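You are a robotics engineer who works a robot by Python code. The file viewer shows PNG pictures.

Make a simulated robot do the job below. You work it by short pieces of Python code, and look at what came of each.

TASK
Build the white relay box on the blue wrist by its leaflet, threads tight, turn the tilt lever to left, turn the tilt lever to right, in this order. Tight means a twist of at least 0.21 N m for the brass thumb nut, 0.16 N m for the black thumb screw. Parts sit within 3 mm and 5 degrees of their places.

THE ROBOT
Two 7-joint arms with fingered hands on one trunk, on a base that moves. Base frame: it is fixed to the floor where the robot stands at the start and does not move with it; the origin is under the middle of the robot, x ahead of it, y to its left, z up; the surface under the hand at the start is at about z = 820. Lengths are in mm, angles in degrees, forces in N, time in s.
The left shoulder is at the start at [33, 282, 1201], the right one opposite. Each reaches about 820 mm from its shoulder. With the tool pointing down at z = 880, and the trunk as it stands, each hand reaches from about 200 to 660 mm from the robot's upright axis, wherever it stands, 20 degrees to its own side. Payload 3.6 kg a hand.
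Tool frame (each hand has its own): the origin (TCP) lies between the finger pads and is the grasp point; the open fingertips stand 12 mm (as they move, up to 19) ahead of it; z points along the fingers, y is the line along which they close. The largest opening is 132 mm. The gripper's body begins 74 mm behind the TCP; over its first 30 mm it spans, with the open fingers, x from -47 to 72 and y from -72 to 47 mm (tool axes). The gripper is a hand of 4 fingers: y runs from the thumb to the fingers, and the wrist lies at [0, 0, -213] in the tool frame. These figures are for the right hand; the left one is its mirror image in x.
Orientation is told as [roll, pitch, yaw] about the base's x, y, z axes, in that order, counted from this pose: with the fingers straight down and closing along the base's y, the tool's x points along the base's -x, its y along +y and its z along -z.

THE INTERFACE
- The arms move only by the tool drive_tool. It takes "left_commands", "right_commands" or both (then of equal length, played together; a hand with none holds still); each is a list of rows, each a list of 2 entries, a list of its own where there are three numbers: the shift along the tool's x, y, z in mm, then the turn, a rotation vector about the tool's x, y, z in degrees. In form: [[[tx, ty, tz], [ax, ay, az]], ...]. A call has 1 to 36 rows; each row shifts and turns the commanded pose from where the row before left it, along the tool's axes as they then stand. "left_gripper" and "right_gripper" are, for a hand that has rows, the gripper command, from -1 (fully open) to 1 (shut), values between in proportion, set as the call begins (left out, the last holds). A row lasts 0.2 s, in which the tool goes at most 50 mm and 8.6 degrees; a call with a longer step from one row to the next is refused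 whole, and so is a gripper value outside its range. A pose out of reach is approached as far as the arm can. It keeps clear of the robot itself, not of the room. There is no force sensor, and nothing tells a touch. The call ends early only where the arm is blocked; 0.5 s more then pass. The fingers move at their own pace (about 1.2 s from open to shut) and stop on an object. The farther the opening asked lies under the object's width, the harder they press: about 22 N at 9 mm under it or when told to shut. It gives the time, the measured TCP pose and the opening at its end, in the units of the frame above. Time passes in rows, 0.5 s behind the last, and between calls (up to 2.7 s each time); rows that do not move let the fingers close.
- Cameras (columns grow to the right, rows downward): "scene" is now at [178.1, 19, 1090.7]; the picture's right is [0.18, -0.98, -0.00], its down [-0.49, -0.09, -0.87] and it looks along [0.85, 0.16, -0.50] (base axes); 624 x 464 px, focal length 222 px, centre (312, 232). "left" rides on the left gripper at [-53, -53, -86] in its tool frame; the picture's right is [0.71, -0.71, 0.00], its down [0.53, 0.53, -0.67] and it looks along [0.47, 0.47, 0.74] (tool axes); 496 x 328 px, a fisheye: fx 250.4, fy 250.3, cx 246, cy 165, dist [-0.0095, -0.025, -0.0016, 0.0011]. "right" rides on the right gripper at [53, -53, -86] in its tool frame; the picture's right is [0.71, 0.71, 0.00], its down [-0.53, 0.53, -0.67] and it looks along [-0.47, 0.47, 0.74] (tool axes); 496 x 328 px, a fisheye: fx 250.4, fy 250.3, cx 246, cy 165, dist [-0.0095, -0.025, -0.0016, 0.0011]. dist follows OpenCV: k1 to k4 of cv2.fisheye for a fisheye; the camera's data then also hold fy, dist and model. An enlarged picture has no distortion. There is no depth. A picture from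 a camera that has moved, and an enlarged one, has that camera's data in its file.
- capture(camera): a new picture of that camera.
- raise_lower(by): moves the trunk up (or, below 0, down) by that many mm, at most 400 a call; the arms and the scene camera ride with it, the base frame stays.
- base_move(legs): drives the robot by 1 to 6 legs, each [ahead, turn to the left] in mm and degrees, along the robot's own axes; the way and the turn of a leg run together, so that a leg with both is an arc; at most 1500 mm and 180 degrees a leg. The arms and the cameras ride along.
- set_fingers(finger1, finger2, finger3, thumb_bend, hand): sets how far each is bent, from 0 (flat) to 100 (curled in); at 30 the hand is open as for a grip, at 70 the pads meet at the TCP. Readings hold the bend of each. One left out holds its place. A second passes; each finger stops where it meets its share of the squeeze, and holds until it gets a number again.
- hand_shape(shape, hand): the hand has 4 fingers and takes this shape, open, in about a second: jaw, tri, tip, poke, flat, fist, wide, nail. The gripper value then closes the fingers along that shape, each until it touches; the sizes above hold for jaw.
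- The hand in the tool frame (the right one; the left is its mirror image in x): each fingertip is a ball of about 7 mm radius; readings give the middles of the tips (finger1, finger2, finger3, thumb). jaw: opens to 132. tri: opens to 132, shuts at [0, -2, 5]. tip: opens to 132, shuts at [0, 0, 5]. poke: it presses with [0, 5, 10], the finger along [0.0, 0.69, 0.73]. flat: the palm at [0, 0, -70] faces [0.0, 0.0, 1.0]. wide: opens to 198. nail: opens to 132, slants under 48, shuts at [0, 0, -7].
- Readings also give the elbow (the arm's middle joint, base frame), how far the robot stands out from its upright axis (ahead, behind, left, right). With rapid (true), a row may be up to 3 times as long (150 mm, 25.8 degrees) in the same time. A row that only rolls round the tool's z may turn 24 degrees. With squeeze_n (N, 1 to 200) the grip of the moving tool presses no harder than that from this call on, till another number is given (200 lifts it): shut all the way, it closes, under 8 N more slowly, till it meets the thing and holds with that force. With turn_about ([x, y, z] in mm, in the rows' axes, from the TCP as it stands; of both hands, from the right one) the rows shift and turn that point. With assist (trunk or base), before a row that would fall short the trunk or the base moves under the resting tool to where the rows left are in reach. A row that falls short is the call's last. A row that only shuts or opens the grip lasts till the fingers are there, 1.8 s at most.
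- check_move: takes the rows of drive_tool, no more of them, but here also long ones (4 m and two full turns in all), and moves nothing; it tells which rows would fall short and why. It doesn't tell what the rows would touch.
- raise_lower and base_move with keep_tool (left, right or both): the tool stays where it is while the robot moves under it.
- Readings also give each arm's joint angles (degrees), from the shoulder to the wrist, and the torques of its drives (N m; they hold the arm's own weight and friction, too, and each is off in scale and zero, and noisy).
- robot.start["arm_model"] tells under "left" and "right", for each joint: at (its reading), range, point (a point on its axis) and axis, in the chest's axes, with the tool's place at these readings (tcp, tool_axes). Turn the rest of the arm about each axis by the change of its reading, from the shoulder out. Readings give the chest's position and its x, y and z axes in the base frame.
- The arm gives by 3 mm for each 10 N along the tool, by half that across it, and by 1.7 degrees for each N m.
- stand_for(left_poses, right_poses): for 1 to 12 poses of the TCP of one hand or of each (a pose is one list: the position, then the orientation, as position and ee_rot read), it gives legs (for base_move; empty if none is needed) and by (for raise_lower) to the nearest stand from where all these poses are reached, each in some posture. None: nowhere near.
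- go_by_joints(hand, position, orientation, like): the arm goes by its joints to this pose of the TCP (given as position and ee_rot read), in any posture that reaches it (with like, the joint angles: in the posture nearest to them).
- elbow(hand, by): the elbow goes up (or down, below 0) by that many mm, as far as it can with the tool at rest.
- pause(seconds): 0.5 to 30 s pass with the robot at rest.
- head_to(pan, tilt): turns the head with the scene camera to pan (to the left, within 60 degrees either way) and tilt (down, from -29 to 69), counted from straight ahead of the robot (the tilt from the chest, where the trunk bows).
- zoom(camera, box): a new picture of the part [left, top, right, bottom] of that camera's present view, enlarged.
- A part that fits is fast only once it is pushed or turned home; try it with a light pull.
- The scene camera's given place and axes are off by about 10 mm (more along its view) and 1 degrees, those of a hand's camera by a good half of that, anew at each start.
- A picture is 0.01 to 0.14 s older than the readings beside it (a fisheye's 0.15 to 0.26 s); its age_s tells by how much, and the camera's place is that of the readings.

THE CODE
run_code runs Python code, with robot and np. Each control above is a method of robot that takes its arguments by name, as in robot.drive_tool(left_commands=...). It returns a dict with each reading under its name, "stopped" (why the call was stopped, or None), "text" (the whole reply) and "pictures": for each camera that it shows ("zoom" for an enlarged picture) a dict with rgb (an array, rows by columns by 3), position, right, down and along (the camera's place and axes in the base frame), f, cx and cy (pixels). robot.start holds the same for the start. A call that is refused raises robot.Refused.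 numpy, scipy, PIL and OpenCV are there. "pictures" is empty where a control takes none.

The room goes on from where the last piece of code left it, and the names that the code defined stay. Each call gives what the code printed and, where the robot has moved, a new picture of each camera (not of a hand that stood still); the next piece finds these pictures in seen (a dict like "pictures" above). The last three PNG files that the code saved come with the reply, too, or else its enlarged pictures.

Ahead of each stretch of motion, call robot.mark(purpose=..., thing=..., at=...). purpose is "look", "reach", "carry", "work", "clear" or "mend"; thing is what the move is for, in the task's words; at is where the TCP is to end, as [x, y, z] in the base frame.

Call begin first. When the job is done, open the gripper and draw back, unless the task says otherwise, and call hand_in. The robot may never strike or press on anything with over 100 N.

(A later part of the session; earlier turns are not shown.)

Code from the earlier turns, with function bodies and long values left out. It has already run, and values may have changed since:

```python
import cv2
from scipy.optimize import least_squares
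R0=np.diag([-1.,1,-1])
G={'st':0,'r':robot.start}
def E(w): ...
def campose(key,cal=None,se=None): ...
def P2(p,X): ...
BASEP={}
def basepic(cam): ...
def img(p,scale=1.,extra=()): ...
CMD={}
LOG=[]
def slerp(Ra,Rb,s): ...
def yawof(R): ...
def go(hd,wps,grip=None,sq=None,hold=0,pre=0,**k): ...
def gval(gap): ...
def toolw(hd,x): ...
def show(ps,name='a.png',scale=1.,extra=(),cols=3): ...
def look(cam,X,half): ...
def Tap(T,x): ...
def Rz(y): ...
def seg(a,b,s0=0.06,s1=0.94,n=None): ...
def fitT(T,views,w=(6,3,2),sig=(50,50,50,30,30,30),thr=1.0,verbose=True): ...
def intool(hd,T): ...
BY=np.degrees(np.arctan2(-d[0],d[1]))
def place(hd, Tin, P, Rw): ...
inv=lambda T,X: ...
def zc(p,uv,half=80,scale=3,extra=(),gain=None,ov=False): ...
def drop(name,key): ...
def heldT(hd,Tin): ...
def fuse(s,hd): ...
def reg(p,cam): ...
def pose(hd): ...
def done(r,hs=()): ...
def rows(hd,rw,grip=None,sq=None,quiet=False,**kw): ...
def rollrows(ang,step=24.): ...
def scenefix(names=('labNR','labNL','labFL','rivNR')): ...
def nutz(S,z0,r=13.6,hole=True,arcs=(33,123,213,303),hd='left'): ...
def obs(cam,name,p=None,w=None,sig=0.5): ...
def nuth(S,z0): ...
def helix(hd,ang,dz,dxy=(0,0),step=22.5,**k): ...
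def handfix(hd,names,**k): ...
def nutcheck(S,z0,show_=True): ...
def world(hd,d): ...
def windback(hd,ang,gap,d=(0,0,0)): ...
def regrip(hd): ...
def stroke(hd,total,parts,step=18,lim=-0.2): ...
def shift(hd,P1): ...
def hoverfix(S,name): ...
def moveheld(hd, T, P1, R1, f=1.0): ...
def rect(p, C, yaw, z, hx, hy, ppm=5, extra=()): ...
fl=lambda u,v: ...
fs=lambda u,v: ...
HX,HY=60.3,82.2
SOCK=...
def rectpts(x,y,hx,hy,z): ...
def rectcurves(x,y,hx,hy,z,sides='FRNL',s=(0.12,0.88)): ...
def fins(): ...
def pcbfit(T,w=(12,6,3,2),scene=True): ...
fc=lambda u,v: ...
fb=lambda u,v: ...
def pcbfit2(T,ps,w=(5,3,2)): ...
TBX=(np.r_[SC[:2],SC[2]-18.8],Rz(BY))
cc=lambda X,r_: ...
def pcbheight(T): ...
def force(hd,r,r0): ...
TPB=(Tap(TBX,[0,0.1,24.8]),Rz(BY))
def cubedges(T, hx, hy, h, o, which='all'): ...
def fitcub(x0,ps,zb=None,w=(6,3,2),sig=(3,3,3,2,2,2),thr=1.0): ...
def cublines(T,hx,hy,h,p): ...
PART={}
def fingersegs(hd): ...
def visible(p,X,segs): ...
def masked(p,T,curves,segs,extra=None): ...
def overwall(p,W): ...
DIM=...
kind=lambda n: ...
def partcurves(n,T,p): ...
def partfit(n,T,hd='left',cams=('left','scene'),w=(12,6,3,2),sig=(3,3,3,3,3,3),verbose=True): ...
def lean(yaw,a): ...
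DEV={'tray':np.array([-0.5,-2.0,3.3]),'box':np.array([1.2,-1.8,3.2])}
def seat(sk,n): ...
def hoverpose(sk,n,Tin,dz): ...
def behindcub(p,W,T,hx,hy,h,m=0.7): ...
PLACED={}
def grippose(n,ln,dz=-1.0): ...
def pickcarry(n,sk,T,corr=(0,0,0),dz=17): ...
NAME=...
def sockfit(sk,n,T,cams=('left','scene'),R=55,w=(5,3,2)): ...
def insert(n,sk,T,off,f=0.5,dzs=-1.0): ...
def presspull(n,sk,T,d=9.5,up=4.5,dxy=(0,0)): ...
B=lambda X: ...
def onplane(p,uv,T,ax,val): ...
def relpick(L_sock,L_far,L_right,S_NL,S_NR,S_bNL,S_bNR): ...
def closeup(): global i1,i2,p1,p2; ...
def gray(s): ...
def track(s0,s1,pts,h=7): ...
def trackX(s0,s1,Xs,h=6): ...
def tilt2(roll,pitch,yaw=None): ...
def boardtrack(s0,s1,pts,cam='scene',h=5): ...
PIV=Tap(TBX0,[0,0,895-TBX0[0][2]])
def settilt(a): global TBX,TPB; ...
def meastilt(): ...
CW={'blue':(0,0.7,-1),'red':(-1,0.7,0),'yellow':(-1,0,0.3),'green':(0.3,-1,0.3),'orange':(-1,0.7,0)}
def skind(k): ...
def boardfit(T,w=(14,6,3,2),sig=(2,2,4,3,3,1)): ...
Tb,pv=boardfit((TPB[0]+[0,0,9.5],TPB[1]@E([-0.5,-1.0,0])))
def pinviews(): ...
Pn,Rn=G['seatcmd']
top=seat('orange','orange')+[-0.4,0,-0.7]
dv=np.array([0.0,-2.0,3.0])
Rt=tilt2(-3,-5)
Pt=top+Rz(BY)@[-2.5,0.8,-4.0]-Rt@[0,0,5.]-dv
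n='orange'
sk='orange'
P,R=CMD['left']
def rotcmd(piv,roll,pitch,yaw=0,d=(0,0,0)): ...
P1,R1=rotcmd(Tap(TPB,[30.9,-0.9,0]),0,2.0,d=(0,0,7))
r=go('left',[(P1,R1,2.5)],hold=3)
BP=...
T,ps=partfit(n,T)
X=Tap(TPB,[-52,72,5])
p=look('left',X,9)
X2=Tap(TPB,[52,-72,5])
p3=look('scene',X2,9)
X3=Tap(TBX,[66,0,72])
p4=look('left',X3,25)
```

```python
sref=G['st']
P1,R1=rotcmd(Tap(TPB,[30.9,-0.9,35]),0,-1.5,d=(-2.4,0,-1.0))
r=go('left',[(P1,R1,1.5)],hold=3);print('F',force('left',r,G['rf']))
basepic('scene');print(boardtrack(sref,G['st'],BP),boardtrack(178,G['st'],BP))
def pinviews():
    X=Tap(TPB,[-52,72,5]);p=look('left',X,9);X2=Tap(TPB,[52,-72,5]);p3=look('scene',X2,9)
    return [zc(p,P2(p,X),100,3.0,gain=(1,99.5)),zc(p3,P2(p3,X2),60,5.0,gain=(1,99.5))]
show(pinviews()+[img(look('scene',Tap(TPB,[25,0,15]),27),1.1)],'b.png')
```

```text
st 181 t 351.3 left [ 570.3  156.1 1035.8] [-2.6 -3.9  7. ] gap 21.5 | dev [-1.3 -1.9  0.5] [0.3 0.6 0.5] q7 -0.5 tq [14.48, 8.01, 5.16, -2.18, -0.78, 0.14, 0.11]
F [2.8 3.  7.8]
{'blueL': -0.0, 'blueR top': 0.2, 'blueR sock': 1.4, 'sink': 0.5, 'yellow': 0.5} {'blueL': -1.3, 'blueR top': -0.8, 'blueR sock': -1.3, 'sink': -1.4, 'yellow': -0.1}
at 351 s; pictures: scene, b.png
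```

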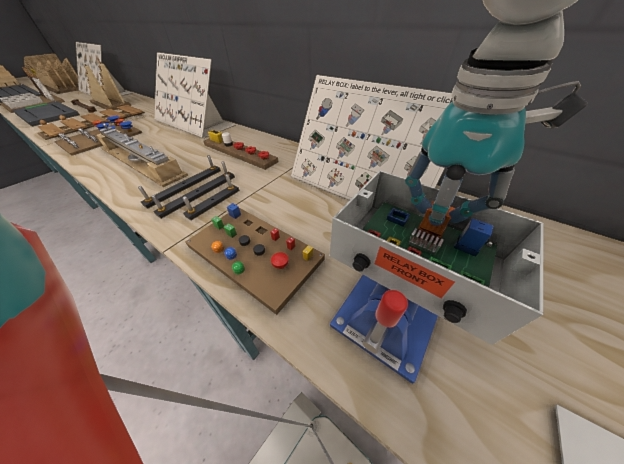

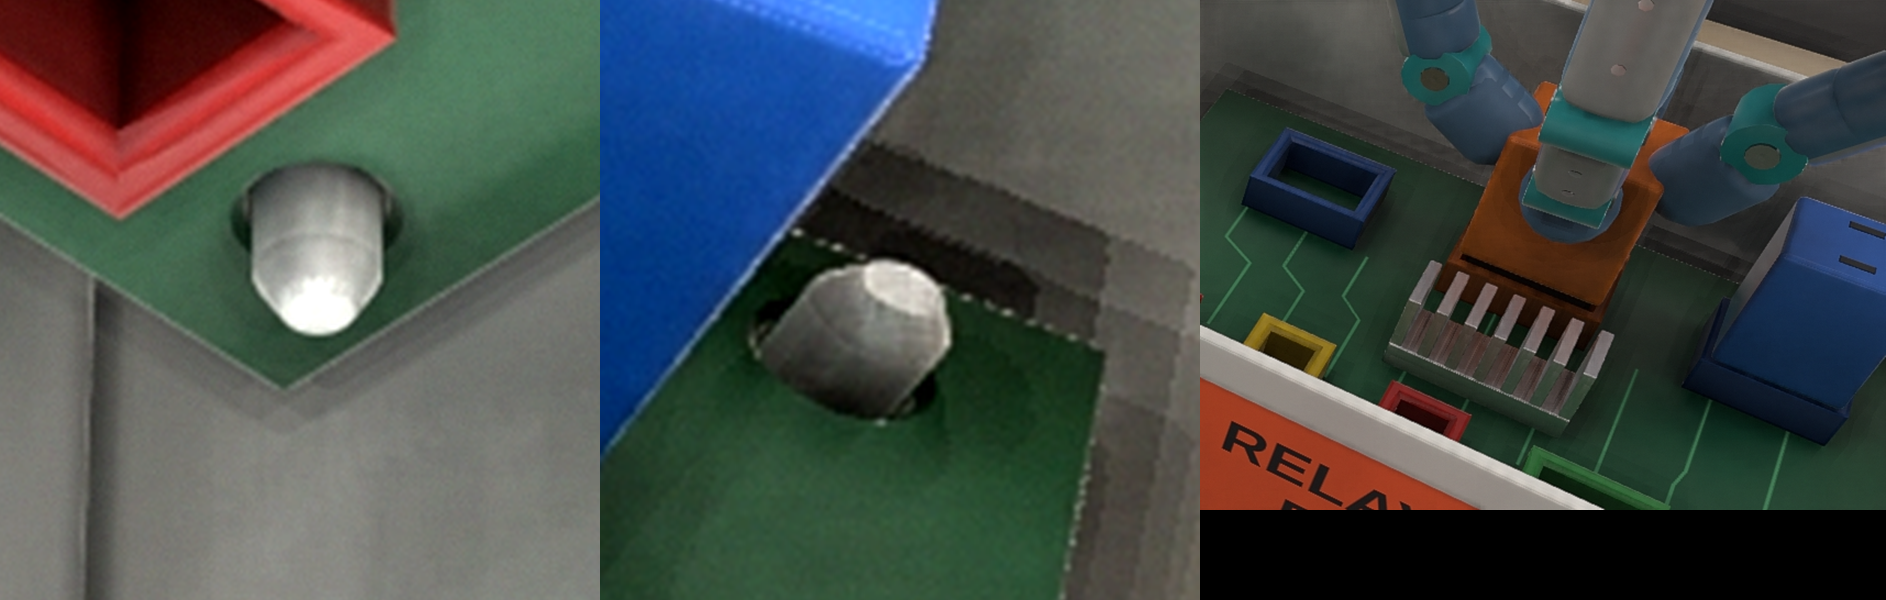

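```python
def boardtrack2(s0,s1,pts,h=5):
    # height against the box itself: a similarity warp from box marks takes out camera and wrist motion
    a=BASEP[(s0,'scene')];b=BASEP[(s1,'scene')]
    g0=cv2.resize(np.asarray(a['rgb']).astype(np.float32),None,fx=8,fy=8,interpolation=cv2.INTER_CUBIC);g1=cv2.resize(np.asarray(b['rgb']).astype(np.float32),None,fx=8,fy=8,interpolation=cv2.INTER_CUBIC)
    def tr(X,S=40):
        u0=P2(a,X);u1=P2(b,X);u,v=np.round(u0*8).astype(int);U,V=np.round(u1*8).astype(int)
        m=cv2.matchTemplate(g1[V-8*h-S:V+8*h+S,U-8*h-S:U+8*h+S],g0[v-8*h:v+8*h,u-8*h:u+8*h],cv2.TM_CCOEFF_NORMED);j=np.unravel_index(m.argmax(),m.shape)
        return np.array([j[1]-S+(U-u),j[0]-S+(V-v)])/8-(u1-u0),m.max()
    refs=[Tap(TBX,x) for x in([0,94.2,72],[0,-94.2,72],[69,104,72],[-69,104,72],[-69,-104,72],[-69,40,60],[-69,-40,60])]
    D=[tr(X) for X in refs];ok=[i for i,d in enumerate(D) if d[1]>0.85]
    def mv(z,X): Xn=PIV+Rz(BY)@E([z[2],0,0])@Rz(-BY)@(X-PIV);return P2(b,Xn)-P2(b,X)+z[:2]
    s=least_squares(lambda z:np.concatenate([mv(z,refs[i])-D[i][0] for i in ok]),np.zeros(3),loss='soft_l1',f_scale=0.2);out={'tilt':round(float(s.x[2]),2)}
    for k,X in pts.items():
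        d,q=tr(X);d=d-mv(s.x,X);e=P2(b,X+[0,0,1])-P2(b,X);out[k]=(round(float(d@e/(e@e)),1),round(float(q),2))
    return out
BP={'blueL':Tap(TPB,[30.9,47.5,7]),'FL corner':Tap(TPB,[HX,HY,0]),'pinFR':Tap(TPB,[HX,-HY,0]),'sink':Tap(TPB,[-8,-14,6])}
for s in (142,147,163,165,166,167,169,172,174,176,178,180,181):
    if (s,'scene') in BASEP: print(s,boardtrack2(145,s,BP))
for l in LOG[-8:]: print(l['time_s'],l['left_position'],l['left_joint torques'],l['chest position'])
```

```text
142 {'tilt': 0.0, 'blueL': (-0.0, 0.9), 'FL corner': (-0.3, 0.97), 'pinFR': (3.9, 0.9), 'sink': (0.0, 0.78)}
147 {'tilt': 0.16, 'blueL': (-0.2, 0.91), 'FL corner': (0.4, 0.98), 'pinFR': (3.0, 0.88), 'sink': (-0.9, 0.78)}
163 {'tilt': 0.54, 'blueL': (0.0, 0.9), 'FL corner': (0.6, 0.97), 'pinFR': (1.8, 0.88), 'sink': (0.8, 0.83)}
165 {'tilt': 0.58, 'blueL': (-0.1, 0.94), 'FL corner': (0.7, 0.96), 'pinFR': (-0.5, 0.45), 'sink': (0.1, 0.8)}
166 {'tilt': 0.43, 'blueL': (2.4, 0.95), 'FL corner': (1.7, 0.98), 'pinFR': (0.1, 0.3), 'sink': (2.7, 0.77)}
167 {'tilt': 0.45, 'blueL': (-0.0, 0.93), 'FL corner': (1.3, 0.96), 'pinFR': (3.0, 0.44), 'sink': (0.2, 0.85)}
169 {'tilt': 0.54, 'blueL': (1.7, 0.96), 'FL corner': (1.4, 0.96), 'pinFR': (0.0, 0.31), 'sink': (2.5, 0.77)}
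172 {'tilt': 0.54, 'blueL': (-0.3, 0.95), 'FL corner': (1.1, 0.94), 'pinFR': (-2.0, 0.41), 'sink': (-0.5, 0.81)}
174 {'tilt': 1.03, 'blueL': (1.8, 0.95), 'FL corner': (1.6, 0.95), 'pinFR': (4.7, 0.31), 'sink': (2.7, 0.83)}
176 {'tilt': 0.93, 'blueL': (1.2, 0.95), 'FL corner': (1.7, 0.95), 'pinFR': (3.6, 0.33), 'sink': (1.7, 0.82)}
178 {'tilt': 0.77, 'blueL': (1.4, 0.92), 'FL corner': (1.3, 0.96), 'pinFR': (2.5, 0.92), 'sink': (1.5, 0.86)}
180 {'tilt': 0.76, 'blueL': (0.1, 0.92), 'FL corner': (-0.1, 0.95), 'pinFR': (1.0, 0.93), 'sink': (-0.1, 0.73)}
181 {'tilt': 0.74, 'blueL': (-0.1, 0.93), 'FL corner': (0.6, 0.93), 'pinFR': (1.4, 0.86), 'sink': (-0.2, 0.77)}
341.4 [578.2, 108.1, 1030.2] [13.11, 7.3, 4.06, -1.85, -0.63, 0.16, 0.12] [152.9, 61.3, 1359.8]
342.1 [578.3, 107.1, 1028.7] [11.18, 6.37, 3.03, -2.07, -0.58, 0.49, 0.13] [152.7, 61.0, 1359.8]
343.0 [577.0, 110.5, 1028.9] [11.92, 6.41, 3.74, -0.79, -0.29, 0.1, 0.15] [153.0, 61.3, 1359.8]
345.0 [570.4, 154.7, 1045.6] [11.69, 4.67, 4.11, -0.9, -0.17, -0.09, 0.11] [153.0, 61.4, 1359.8]
347.0 [568.8, 157.5, 1034.8] [11.14, 4.9, 3.67, -0.3, -0.21, -0.28, 0.09] [152.8, 61.4, 1359.8]
348.3 [570.0, 155.5, 1033.5] [11.08, 5.37, 3.52, -1.73, -0.73, -0.42, 0.07] [152.7, 60.7, 1359.3]
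349.8 [571.5, 157.7, 1035.7] [14.97, 7.63, 5.86, -2.67, -0.95, -0.41, 0.07] [153.6, 61.8, 1360.3]
351.3 [570.3, 155.8, 1035.8] [14.48, 8.01, 5.16, -2.18, -0.78, 0.14, 0.11] [154.1, 61.9, 1352.8]
at 351 s; pictures: none, as the robot has not moved
```

```python
G['rf']=LOG[-5];print(G['rf']['time_s'])
P1,R1=rotcmd(Tap(TPB,[30.9,-0.9,35]),0,-0.6,d=(-1.6,-0.5,-0.5))
r=go('left',[(P1,R1,1)],hold=3);print('F',force('left',r,G['rf']))
basepic('scene');print(boardtrack2(145,G['st'],BP))
show(pinviews()+[img(look('scene',Tap(TPB,[25,0,15]),27),1.1)],'b.png')
```

```text
345.0
st 182 t 352.8 left [ 569.6  155.3 1036.3] [-2.5 -4.6  7. ] gap 21.5 | dev [-0.3 -1.9  1.5] [0.4 0.5 0.5] q7 0.9 tq [14.34, 5.26, 5.63, -1.4, -0.53, -0.97, 0.14]
F [ 2.5 -2.8  3.5]
{'tilt': 0.69, 'blueL': (0.1, 0.91), 'FL corner': (0.3, 0.95), 'pinFR': (1.3, 0.88), 'sink': (-0.2, 0.8)}
at 353 s; pictures: scene, b.png
```

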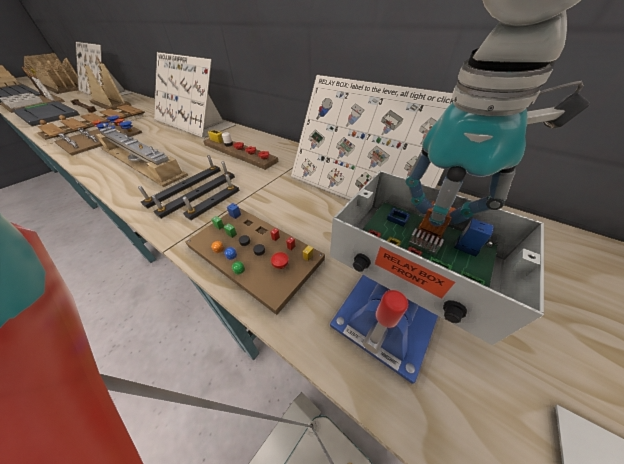

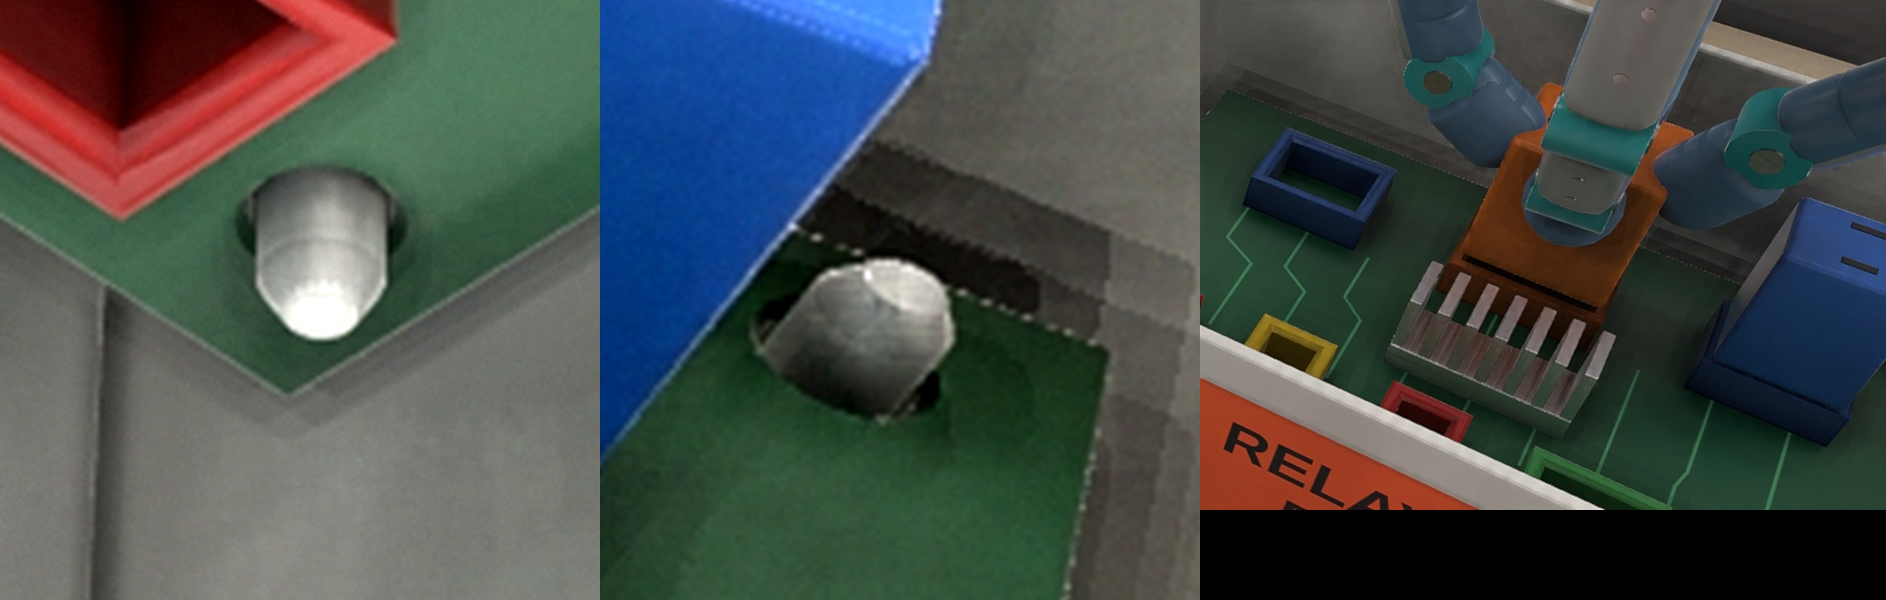

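```python
robot.mark(purpose='work',thing='orange relay',at=[570,155,1031])
P,R=CMD['left'];Pq=P.copy()
r=go('left',[(P+[0,0.3,-8],R,2.5)],hold=2);print('F',force('left',r,G['rf']));im1=img(look('scene',Tap(TPB,[25,0,15]),27),1.0)
r=go('left',[(P+[0.8,0.6,-17],R,3)],hold=2);print('F',force('left',r,G['rf']),r['left_fingertips']);im2=img(look('scene',Tap(TPB,[25,0,15]),27),1.0)
show([im1,im2],'b.png')
```

```text
st 183 t 354.7 left [ 568.9  155.8 1033.2] [-2.8 -4.9  7. ] gap 21.4 | dev [-1.1 -1.7  6.4] [0.1 0.2 0.5] q7 1.1 tq [10.47, 3.9, 3.36, -1.48, -0.66, -1.17, 0.12]
F [ 4.  -4.3 -7.5]
st 184 t 356.2 left [ 569.8  156.2 1032.4] [-3.  -5.2  7. ] gap 22.0 | dev [-1.  -1.6 14.6] [ 0.1 -0.1  0.5] q7 1.0 tq [5.72, 0.74, 0.64, -1.39, -0.52, -1.64, 0.13]
F [  4.8  -7.6 -21.5] [[-17.7, 0.2, 3.9], [0.2, 15.7, 2.7], [10.7, -0.4, 6.2], [-0.6, -16.3, 2.1]]
at 356 s; pictures: scene, left, b.png
```

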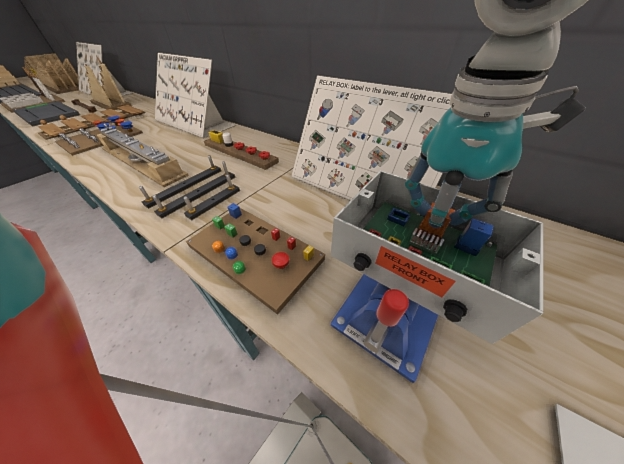

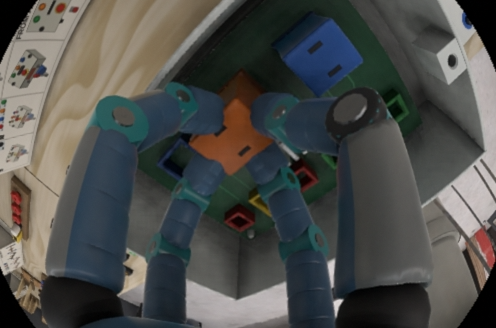

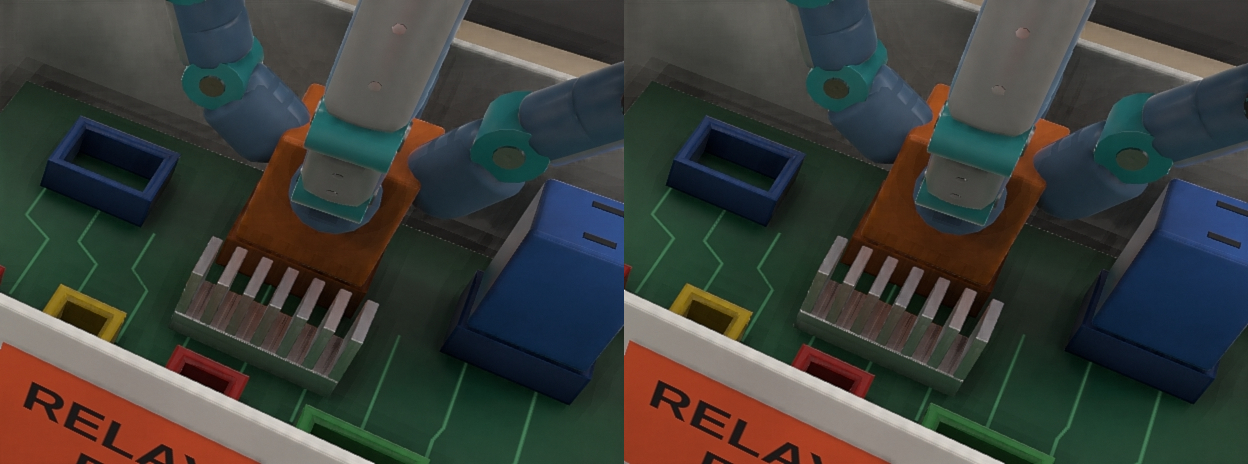

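```python
P,R=CMD['left']
r=go('left',[(Pq+[-0.3,0.6,-2.2],R,4)],hold=3);print('F',force('left',r,G['rf']))
basepic('scene');print(boardtrack2(145,G['st'],BP))
im3=img(look('scene',Tap(TPB,[25,0,15]),27),1.0)
X=Tap(TPB,[19,-1,10]);p=look('scene',X,10)
show([im2,im3,zc(p,P2(p,X),110,2.8,gain=(1,95))],'b.png')
```

```text
st 185 t 357.9 left [ 569.4  156.8 1034.5] [-3.1 -4.9  7. ] gap 21.9 | dev [-0.3 -1.   1.9] [-0.1  0.2  0.5] q7 1.3 tq [13.57, 7.04, 4.7, -0.19, -0.27, 0.32, 0.16]
F [-0.8  2.9  6.5]
{'tilt': 0.76, 'blueL': (0.1, 0.92), 'FL corner': (0.0, 0.96), 'pinFR': (1.8, 0.89), 'sink': (0.2, 0.82)}
at 358 s; pictures: scene, right, b.png
```

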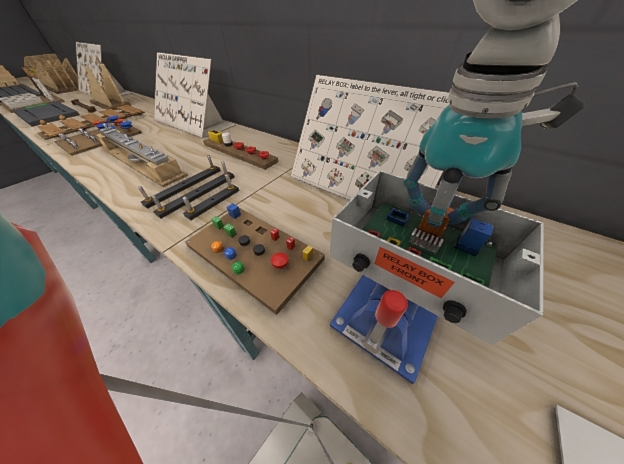

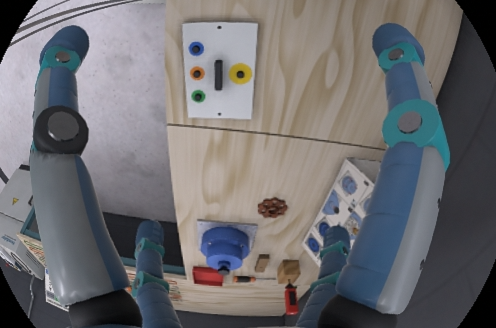

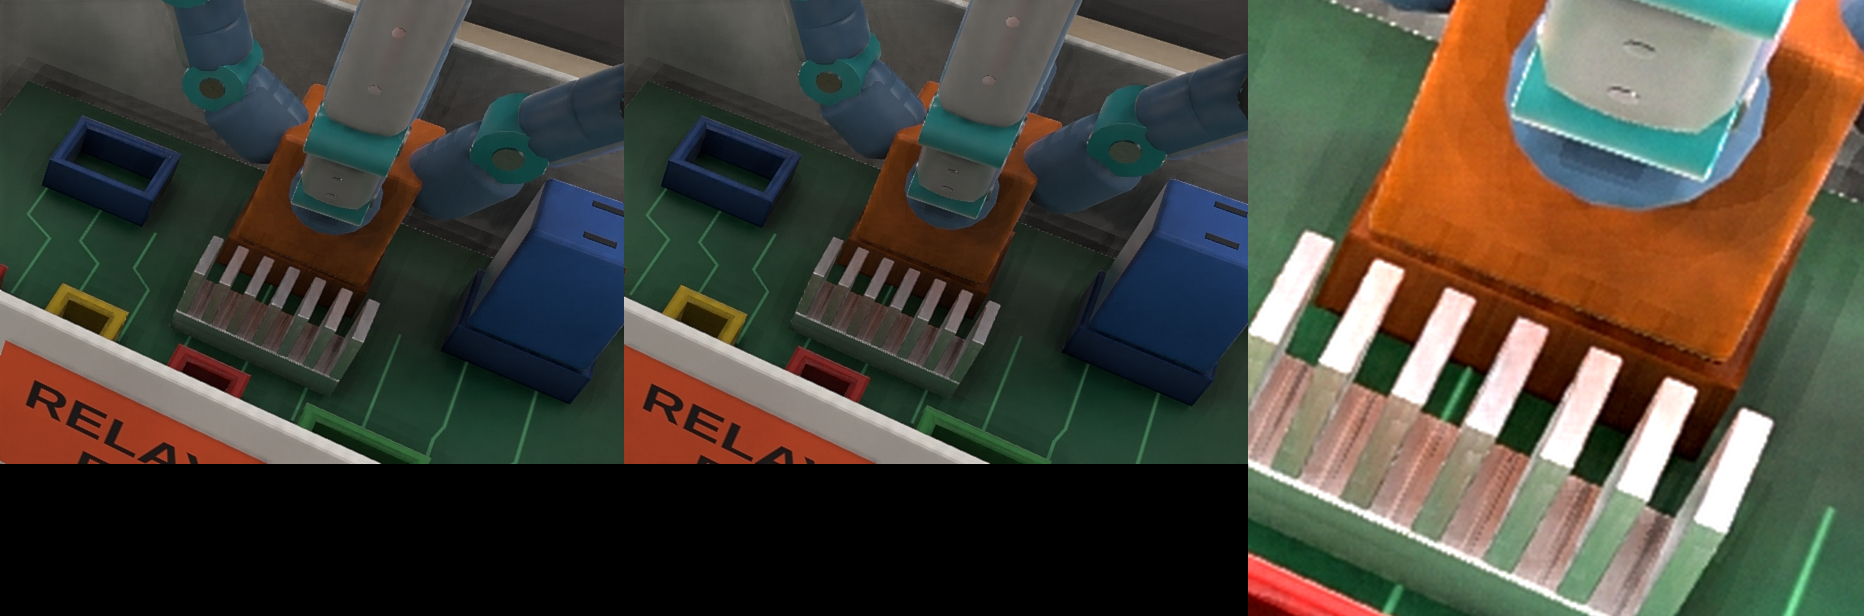

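```python
n='blue1';sk='blueR';x,y=SOCK[sk][:2]
closeup()
T,ps=partfit(n,(seat(sk,n)-[0,0,0.7],TPB[1]));print('err',T[0]-seat(sk,n))
```

```text
blue1 pose [ 578.57  108.9  1030.7    -0.05   -1.61    6.59] in tool [ -2.94 -48.41   6.61  -2.96   3.29   0.28]
err [-0.6   0.58  0.68]
at 358 s; pictures: a.png
```

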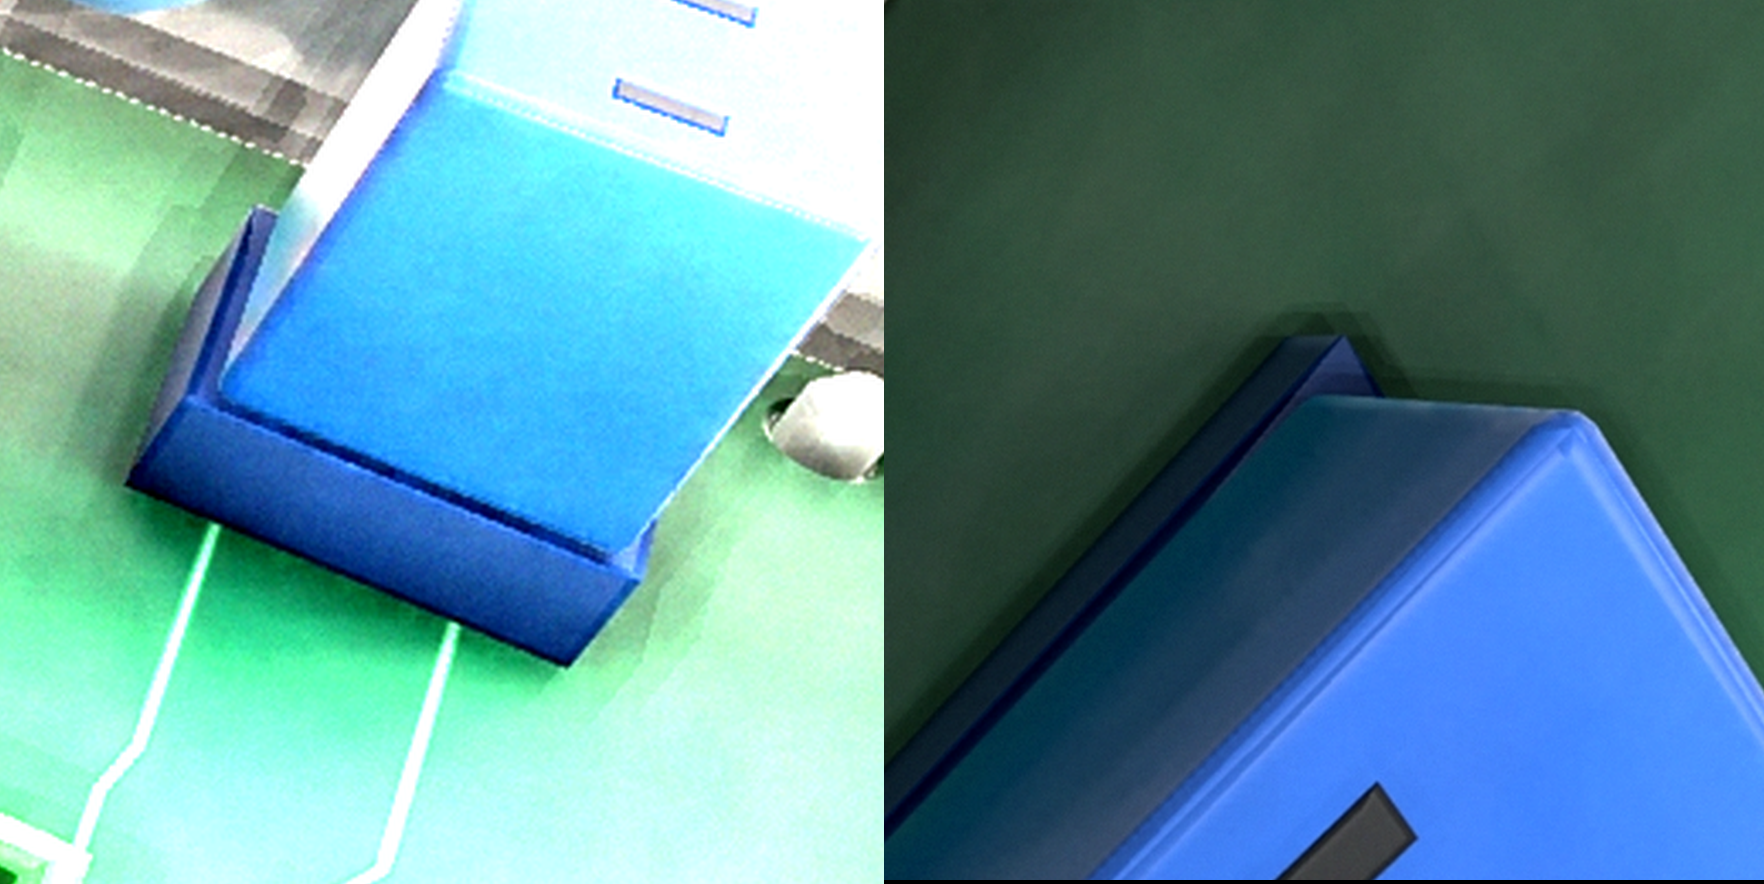

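```python
P,R=CMD['left']
r=go('left',[(P+[0,0,-7],R,3.5),(P+[-0.5,0,-2.5],R,3.5)]);print('F',force('left',r,G['rf']))
P,R=CMD['left']
r=go('left',[(P+[0,0,1],R,1),(P+[0,0,19],R,9)],grip=gval(31))
robot.mark(purpose='work',thing='blue relay',at=[579,109,1041])
DEV['box']=np.array([0.5,-2.1,3.2]);Ru=lean(BY-0.5,0);top=np.array([578.8,108.7,1030.2])
r=go('left',[(top+[0,0,19]-DEV['box'],Ru,12)],grip=gval(3),hold=1)
P,R=CMD['left'];G['r1']=r
r=go('left',[(top+[0,0,12]-DEV['box'],R,5),(top+[0.5,1,3]-DEV['box'],R,3)],hold=1);print('F',force('left',r,G['r1']))
closeup()
```

```text
st 186 t 359.1 left [ 569.7  155.9 1032.7] [-2.9 -5.   7. ] gap 21.8 | dev [ 0.5 -1.9  2.7] [0.1 0.2 0.5] q7 1.4 tq [11.37, 5.66, 3.71, -0.05, -0.13, -0.15, 0.14]
F [-0.5  0.5  0. ]
st 187 t 361.0 left [ 567.   155.5 1052. ] [-3.  -4.9  7. ] gap 31.3 | dev [-2.2 -2.3  3. ] [0.  0.2 0.4] q7 1.4 tq [11.51, 5.31, 3.9, -1.02, -0.16, -0.13, 0.09]
st 188 t 362.8 left [ 577.6  108.7 1049.7] [0.2 0.1 6.7] gap 3.0 | dev [-0.7 -2.1  3.7] [0.2 0.1 0.5] q7 -6.2 tq [11.58, 4.92, 4.15, -0.78, -0.15, -0.02, 0.06]
st 189 t 364.7 left [ 578.4  107.4 1042.8] [ 0.  -0.2  6.6] gap 3.0 | dev [-0.4 -4.4 12.8] [ 0.1 -0.2  0.3] q7 -6.6 tq [5.46, 2.98, 0.25, -1.39, -0.6, -0.89, 0.05]
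F [  3.6  -3.1 -18.3]
at 365 s; pictures: scene, left, a.png
```

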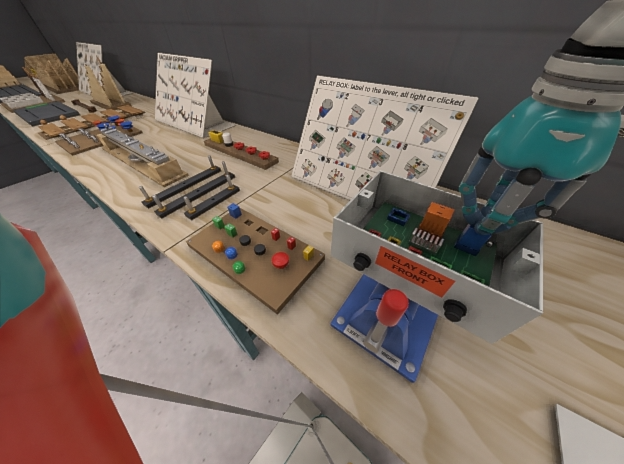

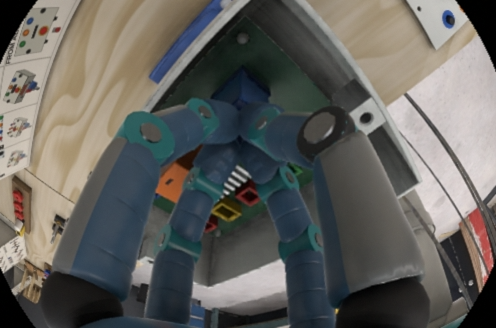

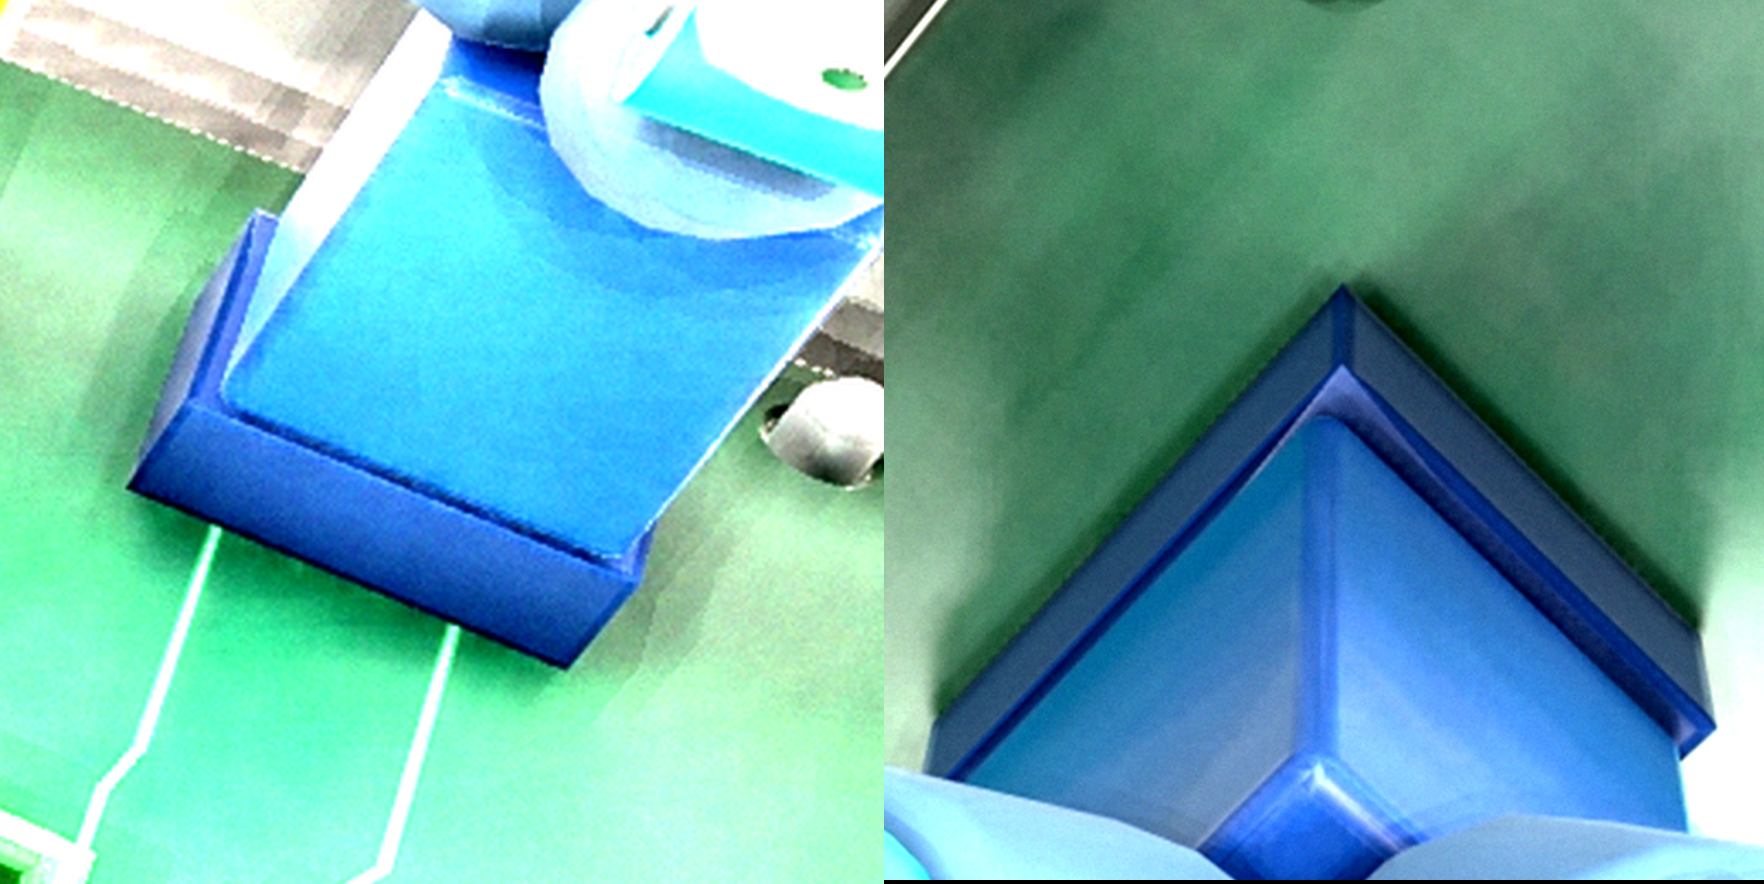

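```python
def togrip(n,roll,pitch,depth,gap,off=(-0.3,-0.8),yaw=None,via=None):
    x=PART[n];top=np.array([x[0]+off[0],x[1]+off[1],x[2]]);Rg=tilt2(roll,pitch,yaw);Pg=top-[0,0,depth]-Rg@[0,0,5.]-DEV['tray']
    robot.mark(purpose='reach',thing=NAME[kind(n)],at=list(map(float,Pg+DEV['tray'])))
    P,R=CMD['left'];zt=1068
    wps=[([P[0],P[1],max(P[2]+12,1058)],R,14),([P[0]-6,max(P[1]+30,215),zt],slerp(R,Rg,0.3)),([(P[0]+Pg[0])/2,min(335,Pg[1]-15),zt-6],Rg),(Pg+[0,-4,55],Rg),(Pg+[0,0,22],Rg,25),(Pg,Rg,12)]
    r=go('left',wps[:1]);r=go('left',wps[1:],grip=gval(gap),rnd=1.0,hold=3)
    T,ps=partfit(n,(top,Rz(x[3])));print(r['left_fingertips']);return T,ps
n='blue2';sk='blueL';DEV['tray']=np.array([-1.0,-2.6,3.3])
T,ps=togrip(n,-4,-6.5,5.5,33)
ms=meastilt();print(boardtrack2(145,G['st'],BP))
show(ps+[look('scene',Tap(TPB,[25,-15,15]),50)],'a.png',1.0)
```

```text
st 190 t 365.8 left [ 579.7  111.7 1061. ] [ 0.3 -0.1  6.6] gap 3.5 | dev [ 0.9 -0.1  3. ] [ 0.3 -0.   0.3] q7 -6.4 tq [12.16, 4.95, 4.24, -1.17, -0.12, -0.04, 0.11]
st 191 t 370.1 left [478.  579.6 868.4] [-3.9 -6.6  7.1] gap 31.9 | dev [-2.6 -3.8  3.2] [ 0.2 -0.1  0.4] q7 -58.7 tq [8.32, 10.47, 2.39, -0.55, -0.17, -0.2, 0.16]
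blue2 pose [480.81 580.17 870.19  -0.24   0.49   7.71] in tool [-2.99  0.08 -1.45 -3.73  7.03 -1.08]
[[-23.0, -0.1, 6.6], [0.3, 22.3, 4.8], [22.4, 1.0, 5.3], [-0.3, -21.9, 5.4]]
lugL 0.81 [-0.1 -0.6] 1.0
lugR 0.82 [ 1.4 -1.2] 0.97
{'tilt': 0.75, 'blueL': (0.1, 0.9), 'FL corner': (-0.2, 0.97), 'pinFR': (0.4, 0.97), 'sink': (0.5, 0.85)}
at 370 s; pictures: scene, left, a.png
```

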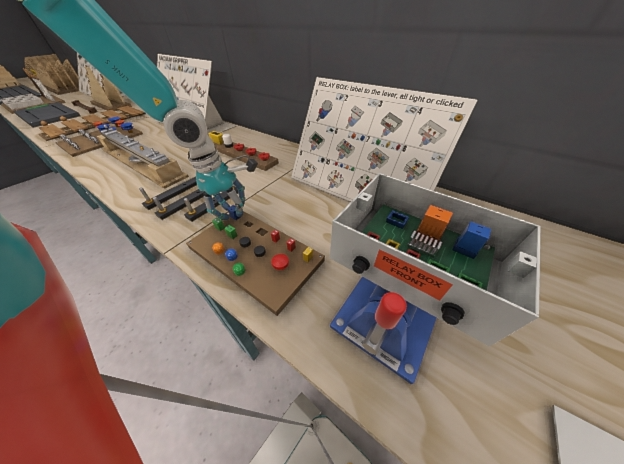

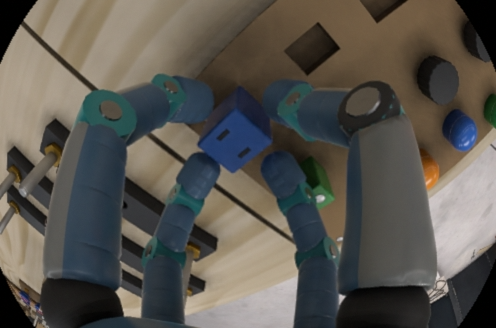

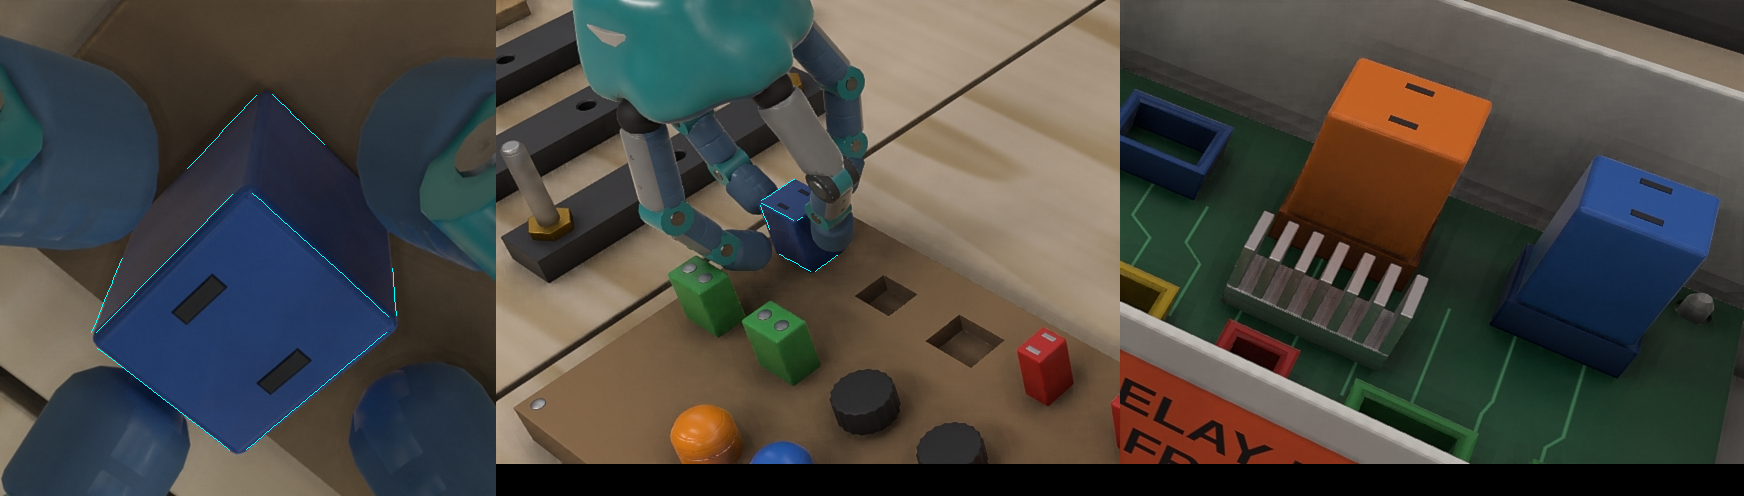

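```python
def seat(sk,n): x,y=SOCK[sk][:2];return Tap(TPB,[x-0.2,y,9.4+DIM[kind(n)][2]])
def pickcarry(n,sk,T,depth,keep=0.5,dz=14):
    P,R=CMD['left'];tip=toolw('left',[0,0,5.]);c=Tap(T,[0,0,-depth])-tip;print('corr',c)
    if np.linalg.norm(c)>1.2: go('left',[(P+c,R,3)])
    r=go('left',[],grip=1,hold=1);print(r['left_fingertips'],r['left_bend'])
    robot.mark(purpose='carry',thing=NAME[kind(n)],at=list(map(float,seat(sk,n))))
    Rin=intool('left',T)[1];Rin=slerp(Rin,R0.T@Rz(90*round((yawof(pose('left')[1])-BY)/-90)) ,1-keep);Tin=(np.array([0,0,5.])+Rin@[0,0,depth],Rin)
    Ph,Rh=place('left',Tin,seat(sk,n)+[0,0,dz],TPB[1]);Ph=Ph-DEV['box'];Rh=Rz(-0.4)@Rh;P,R=CMD['left']
    mid=[(P[0]+Ph[0])/2,min(P[1]-10,335),1090]
    wps=[(P+[0,0,14],R,8),(P+[1,-3,55],R),(mid,Rh),([Ph[0],Ph[1]+8,1090],Rh),(Ph,Rh,20)]
    r=go('left',wps,rnd=1.0,hold=3);G['r0']=r
    T,ps=partfit(n,heldT('left',Tin));return T,ps
def sockfit(sk,n,T,cams=('left','scene'),R=45,w=(8,4,2)):
    segs=fingersegs('left');x0,y0=SOCK[sk][:2];hx,hy,hh=DIM[kind(n)];out={};pv=[]
    blocks=[(T,hx,hy,hh),(T,hx-1.5,hy-1.5,hh+8),((Tap(TPB,[-1.9,0,20.3]),TPB[1]),7,18,19.8)]+[((seat(k,m),TPB[1]),)+DIM[kind(m)] for k,m in PLACED.items()]+[((Tap(TPB,[*s[:2],9.4]),TPB[1]),s[2]-1,s[3]-1,9) for s in SOCK.values()]
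    def ex(p,W):
        ok=overwall(p,W)
        for b in blocks: ok&=~behindcub(p,W,*b,m=0.3)
        return ok
    T0=(Tap(TPB,[x0,y0,9.4]),TPB[1])
    for c in cams:
        views=[]
        for k,(x,y,a,b) in SOCK.items():
            if np.hypot(x-x0,y-y0)>R: continue
            try: p=look(c,Tap(TPB,[x,y,6]),20)
            except ValueError: continue
            oc=inv(TPB,campose(p['key'])[1]);cv=[]
            for s,f in zip('FRNL',(oc[0]>x+a,oc[1]<y-b,oc[0]<x-a,oc[1]>y+b)):
                if k in PLACED and not f: continue
                cv+=[q+(CW[skind(k)],) for q in rectcurves(x-x0,y-y0,a,b,-9 if f and skind(k)!='green' else 0,sides=s,s=(0.08,0.92))]
            m=masked(p,T0,cv,segs,ex)
            if m: views.append((p,m))
        if not views: continue
        Ts=fitT(T0,views,w=w,sig=(1.5,1.5,0.05,0.02,0.02,0.05),thr=0.2,verbose=False);pv+=[v[0] for v in views]
        out[c]=TPB[1].T@(Tap(T,[0,0,-hh-7])-Ts[0]);print(c,'socket shift',np.round(TPB[1].T@(Ts[0]-T0[0]),2),'foot-socket',np.round(out[c],2))
    return out,pv
T,ps=pickcarry(n,sk,T,5.5)
off,pv=sockfit(sk,n,T)
show(ps+pv,'a.png',1.2,cols=2)
```

```text
corr [2.11 0.76 1.24]
st 192 t 370.6 left [479.2 580.6 869.5] [-3.9 -6.6  7. ] gap 31.9 | dev [-3.5 -3.6  3.1] [ 0.1 -0.1  0.3] q7 -59.5 tq [7.58, 9.15, 2.71, -1.14, -0.1, -0.13, 0.07]
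st 193 t 371.7 left [478.9 580.6 869.2] [-3.9 -6.6  7.1] gap 16.5 | dev [-3.8 -3.6  2.8] [ 0.1 -0.1  0.4] q7 -59.4 tq [7.52, 9.41, 2.66, -0.93, -0.08, -0.33, 0.06]
[[-14.1, 0.5, 5.1], [-0.3, 15.6, 5.0], [13.9, 0.3, 5.3], [0.1, -14.7, 5.5]] [65.0, 64.0, 66.0, 64.0]
st 194 t 375.9 left [ 566.4  202.8 1041.9] [-1.1 -3.3  6.1] gap 17.5 | dev [-0.4 -3.   0.8] [-0.1  0.2  0.2] q7 -3.8 tq [11.77, 5.9, 3.95, -0.49, -0.21, -0.09, 0.11]
blue2 pose [ 567.01  203.26 1043.91    2.4     0.08    5.74] in tool [-0.76  0.34 -1.98 -3.49  3.38  0.34]
left socket shift [-0.31 -0.39  0.01] foot-socket [-0.59  1.34  6.09]
scene socket shift [ 0.66  0.79 -0.01] foot-socket [-1.55  0.16  6.1 ]
at 376 s; pictures: scene, left, a.png
```

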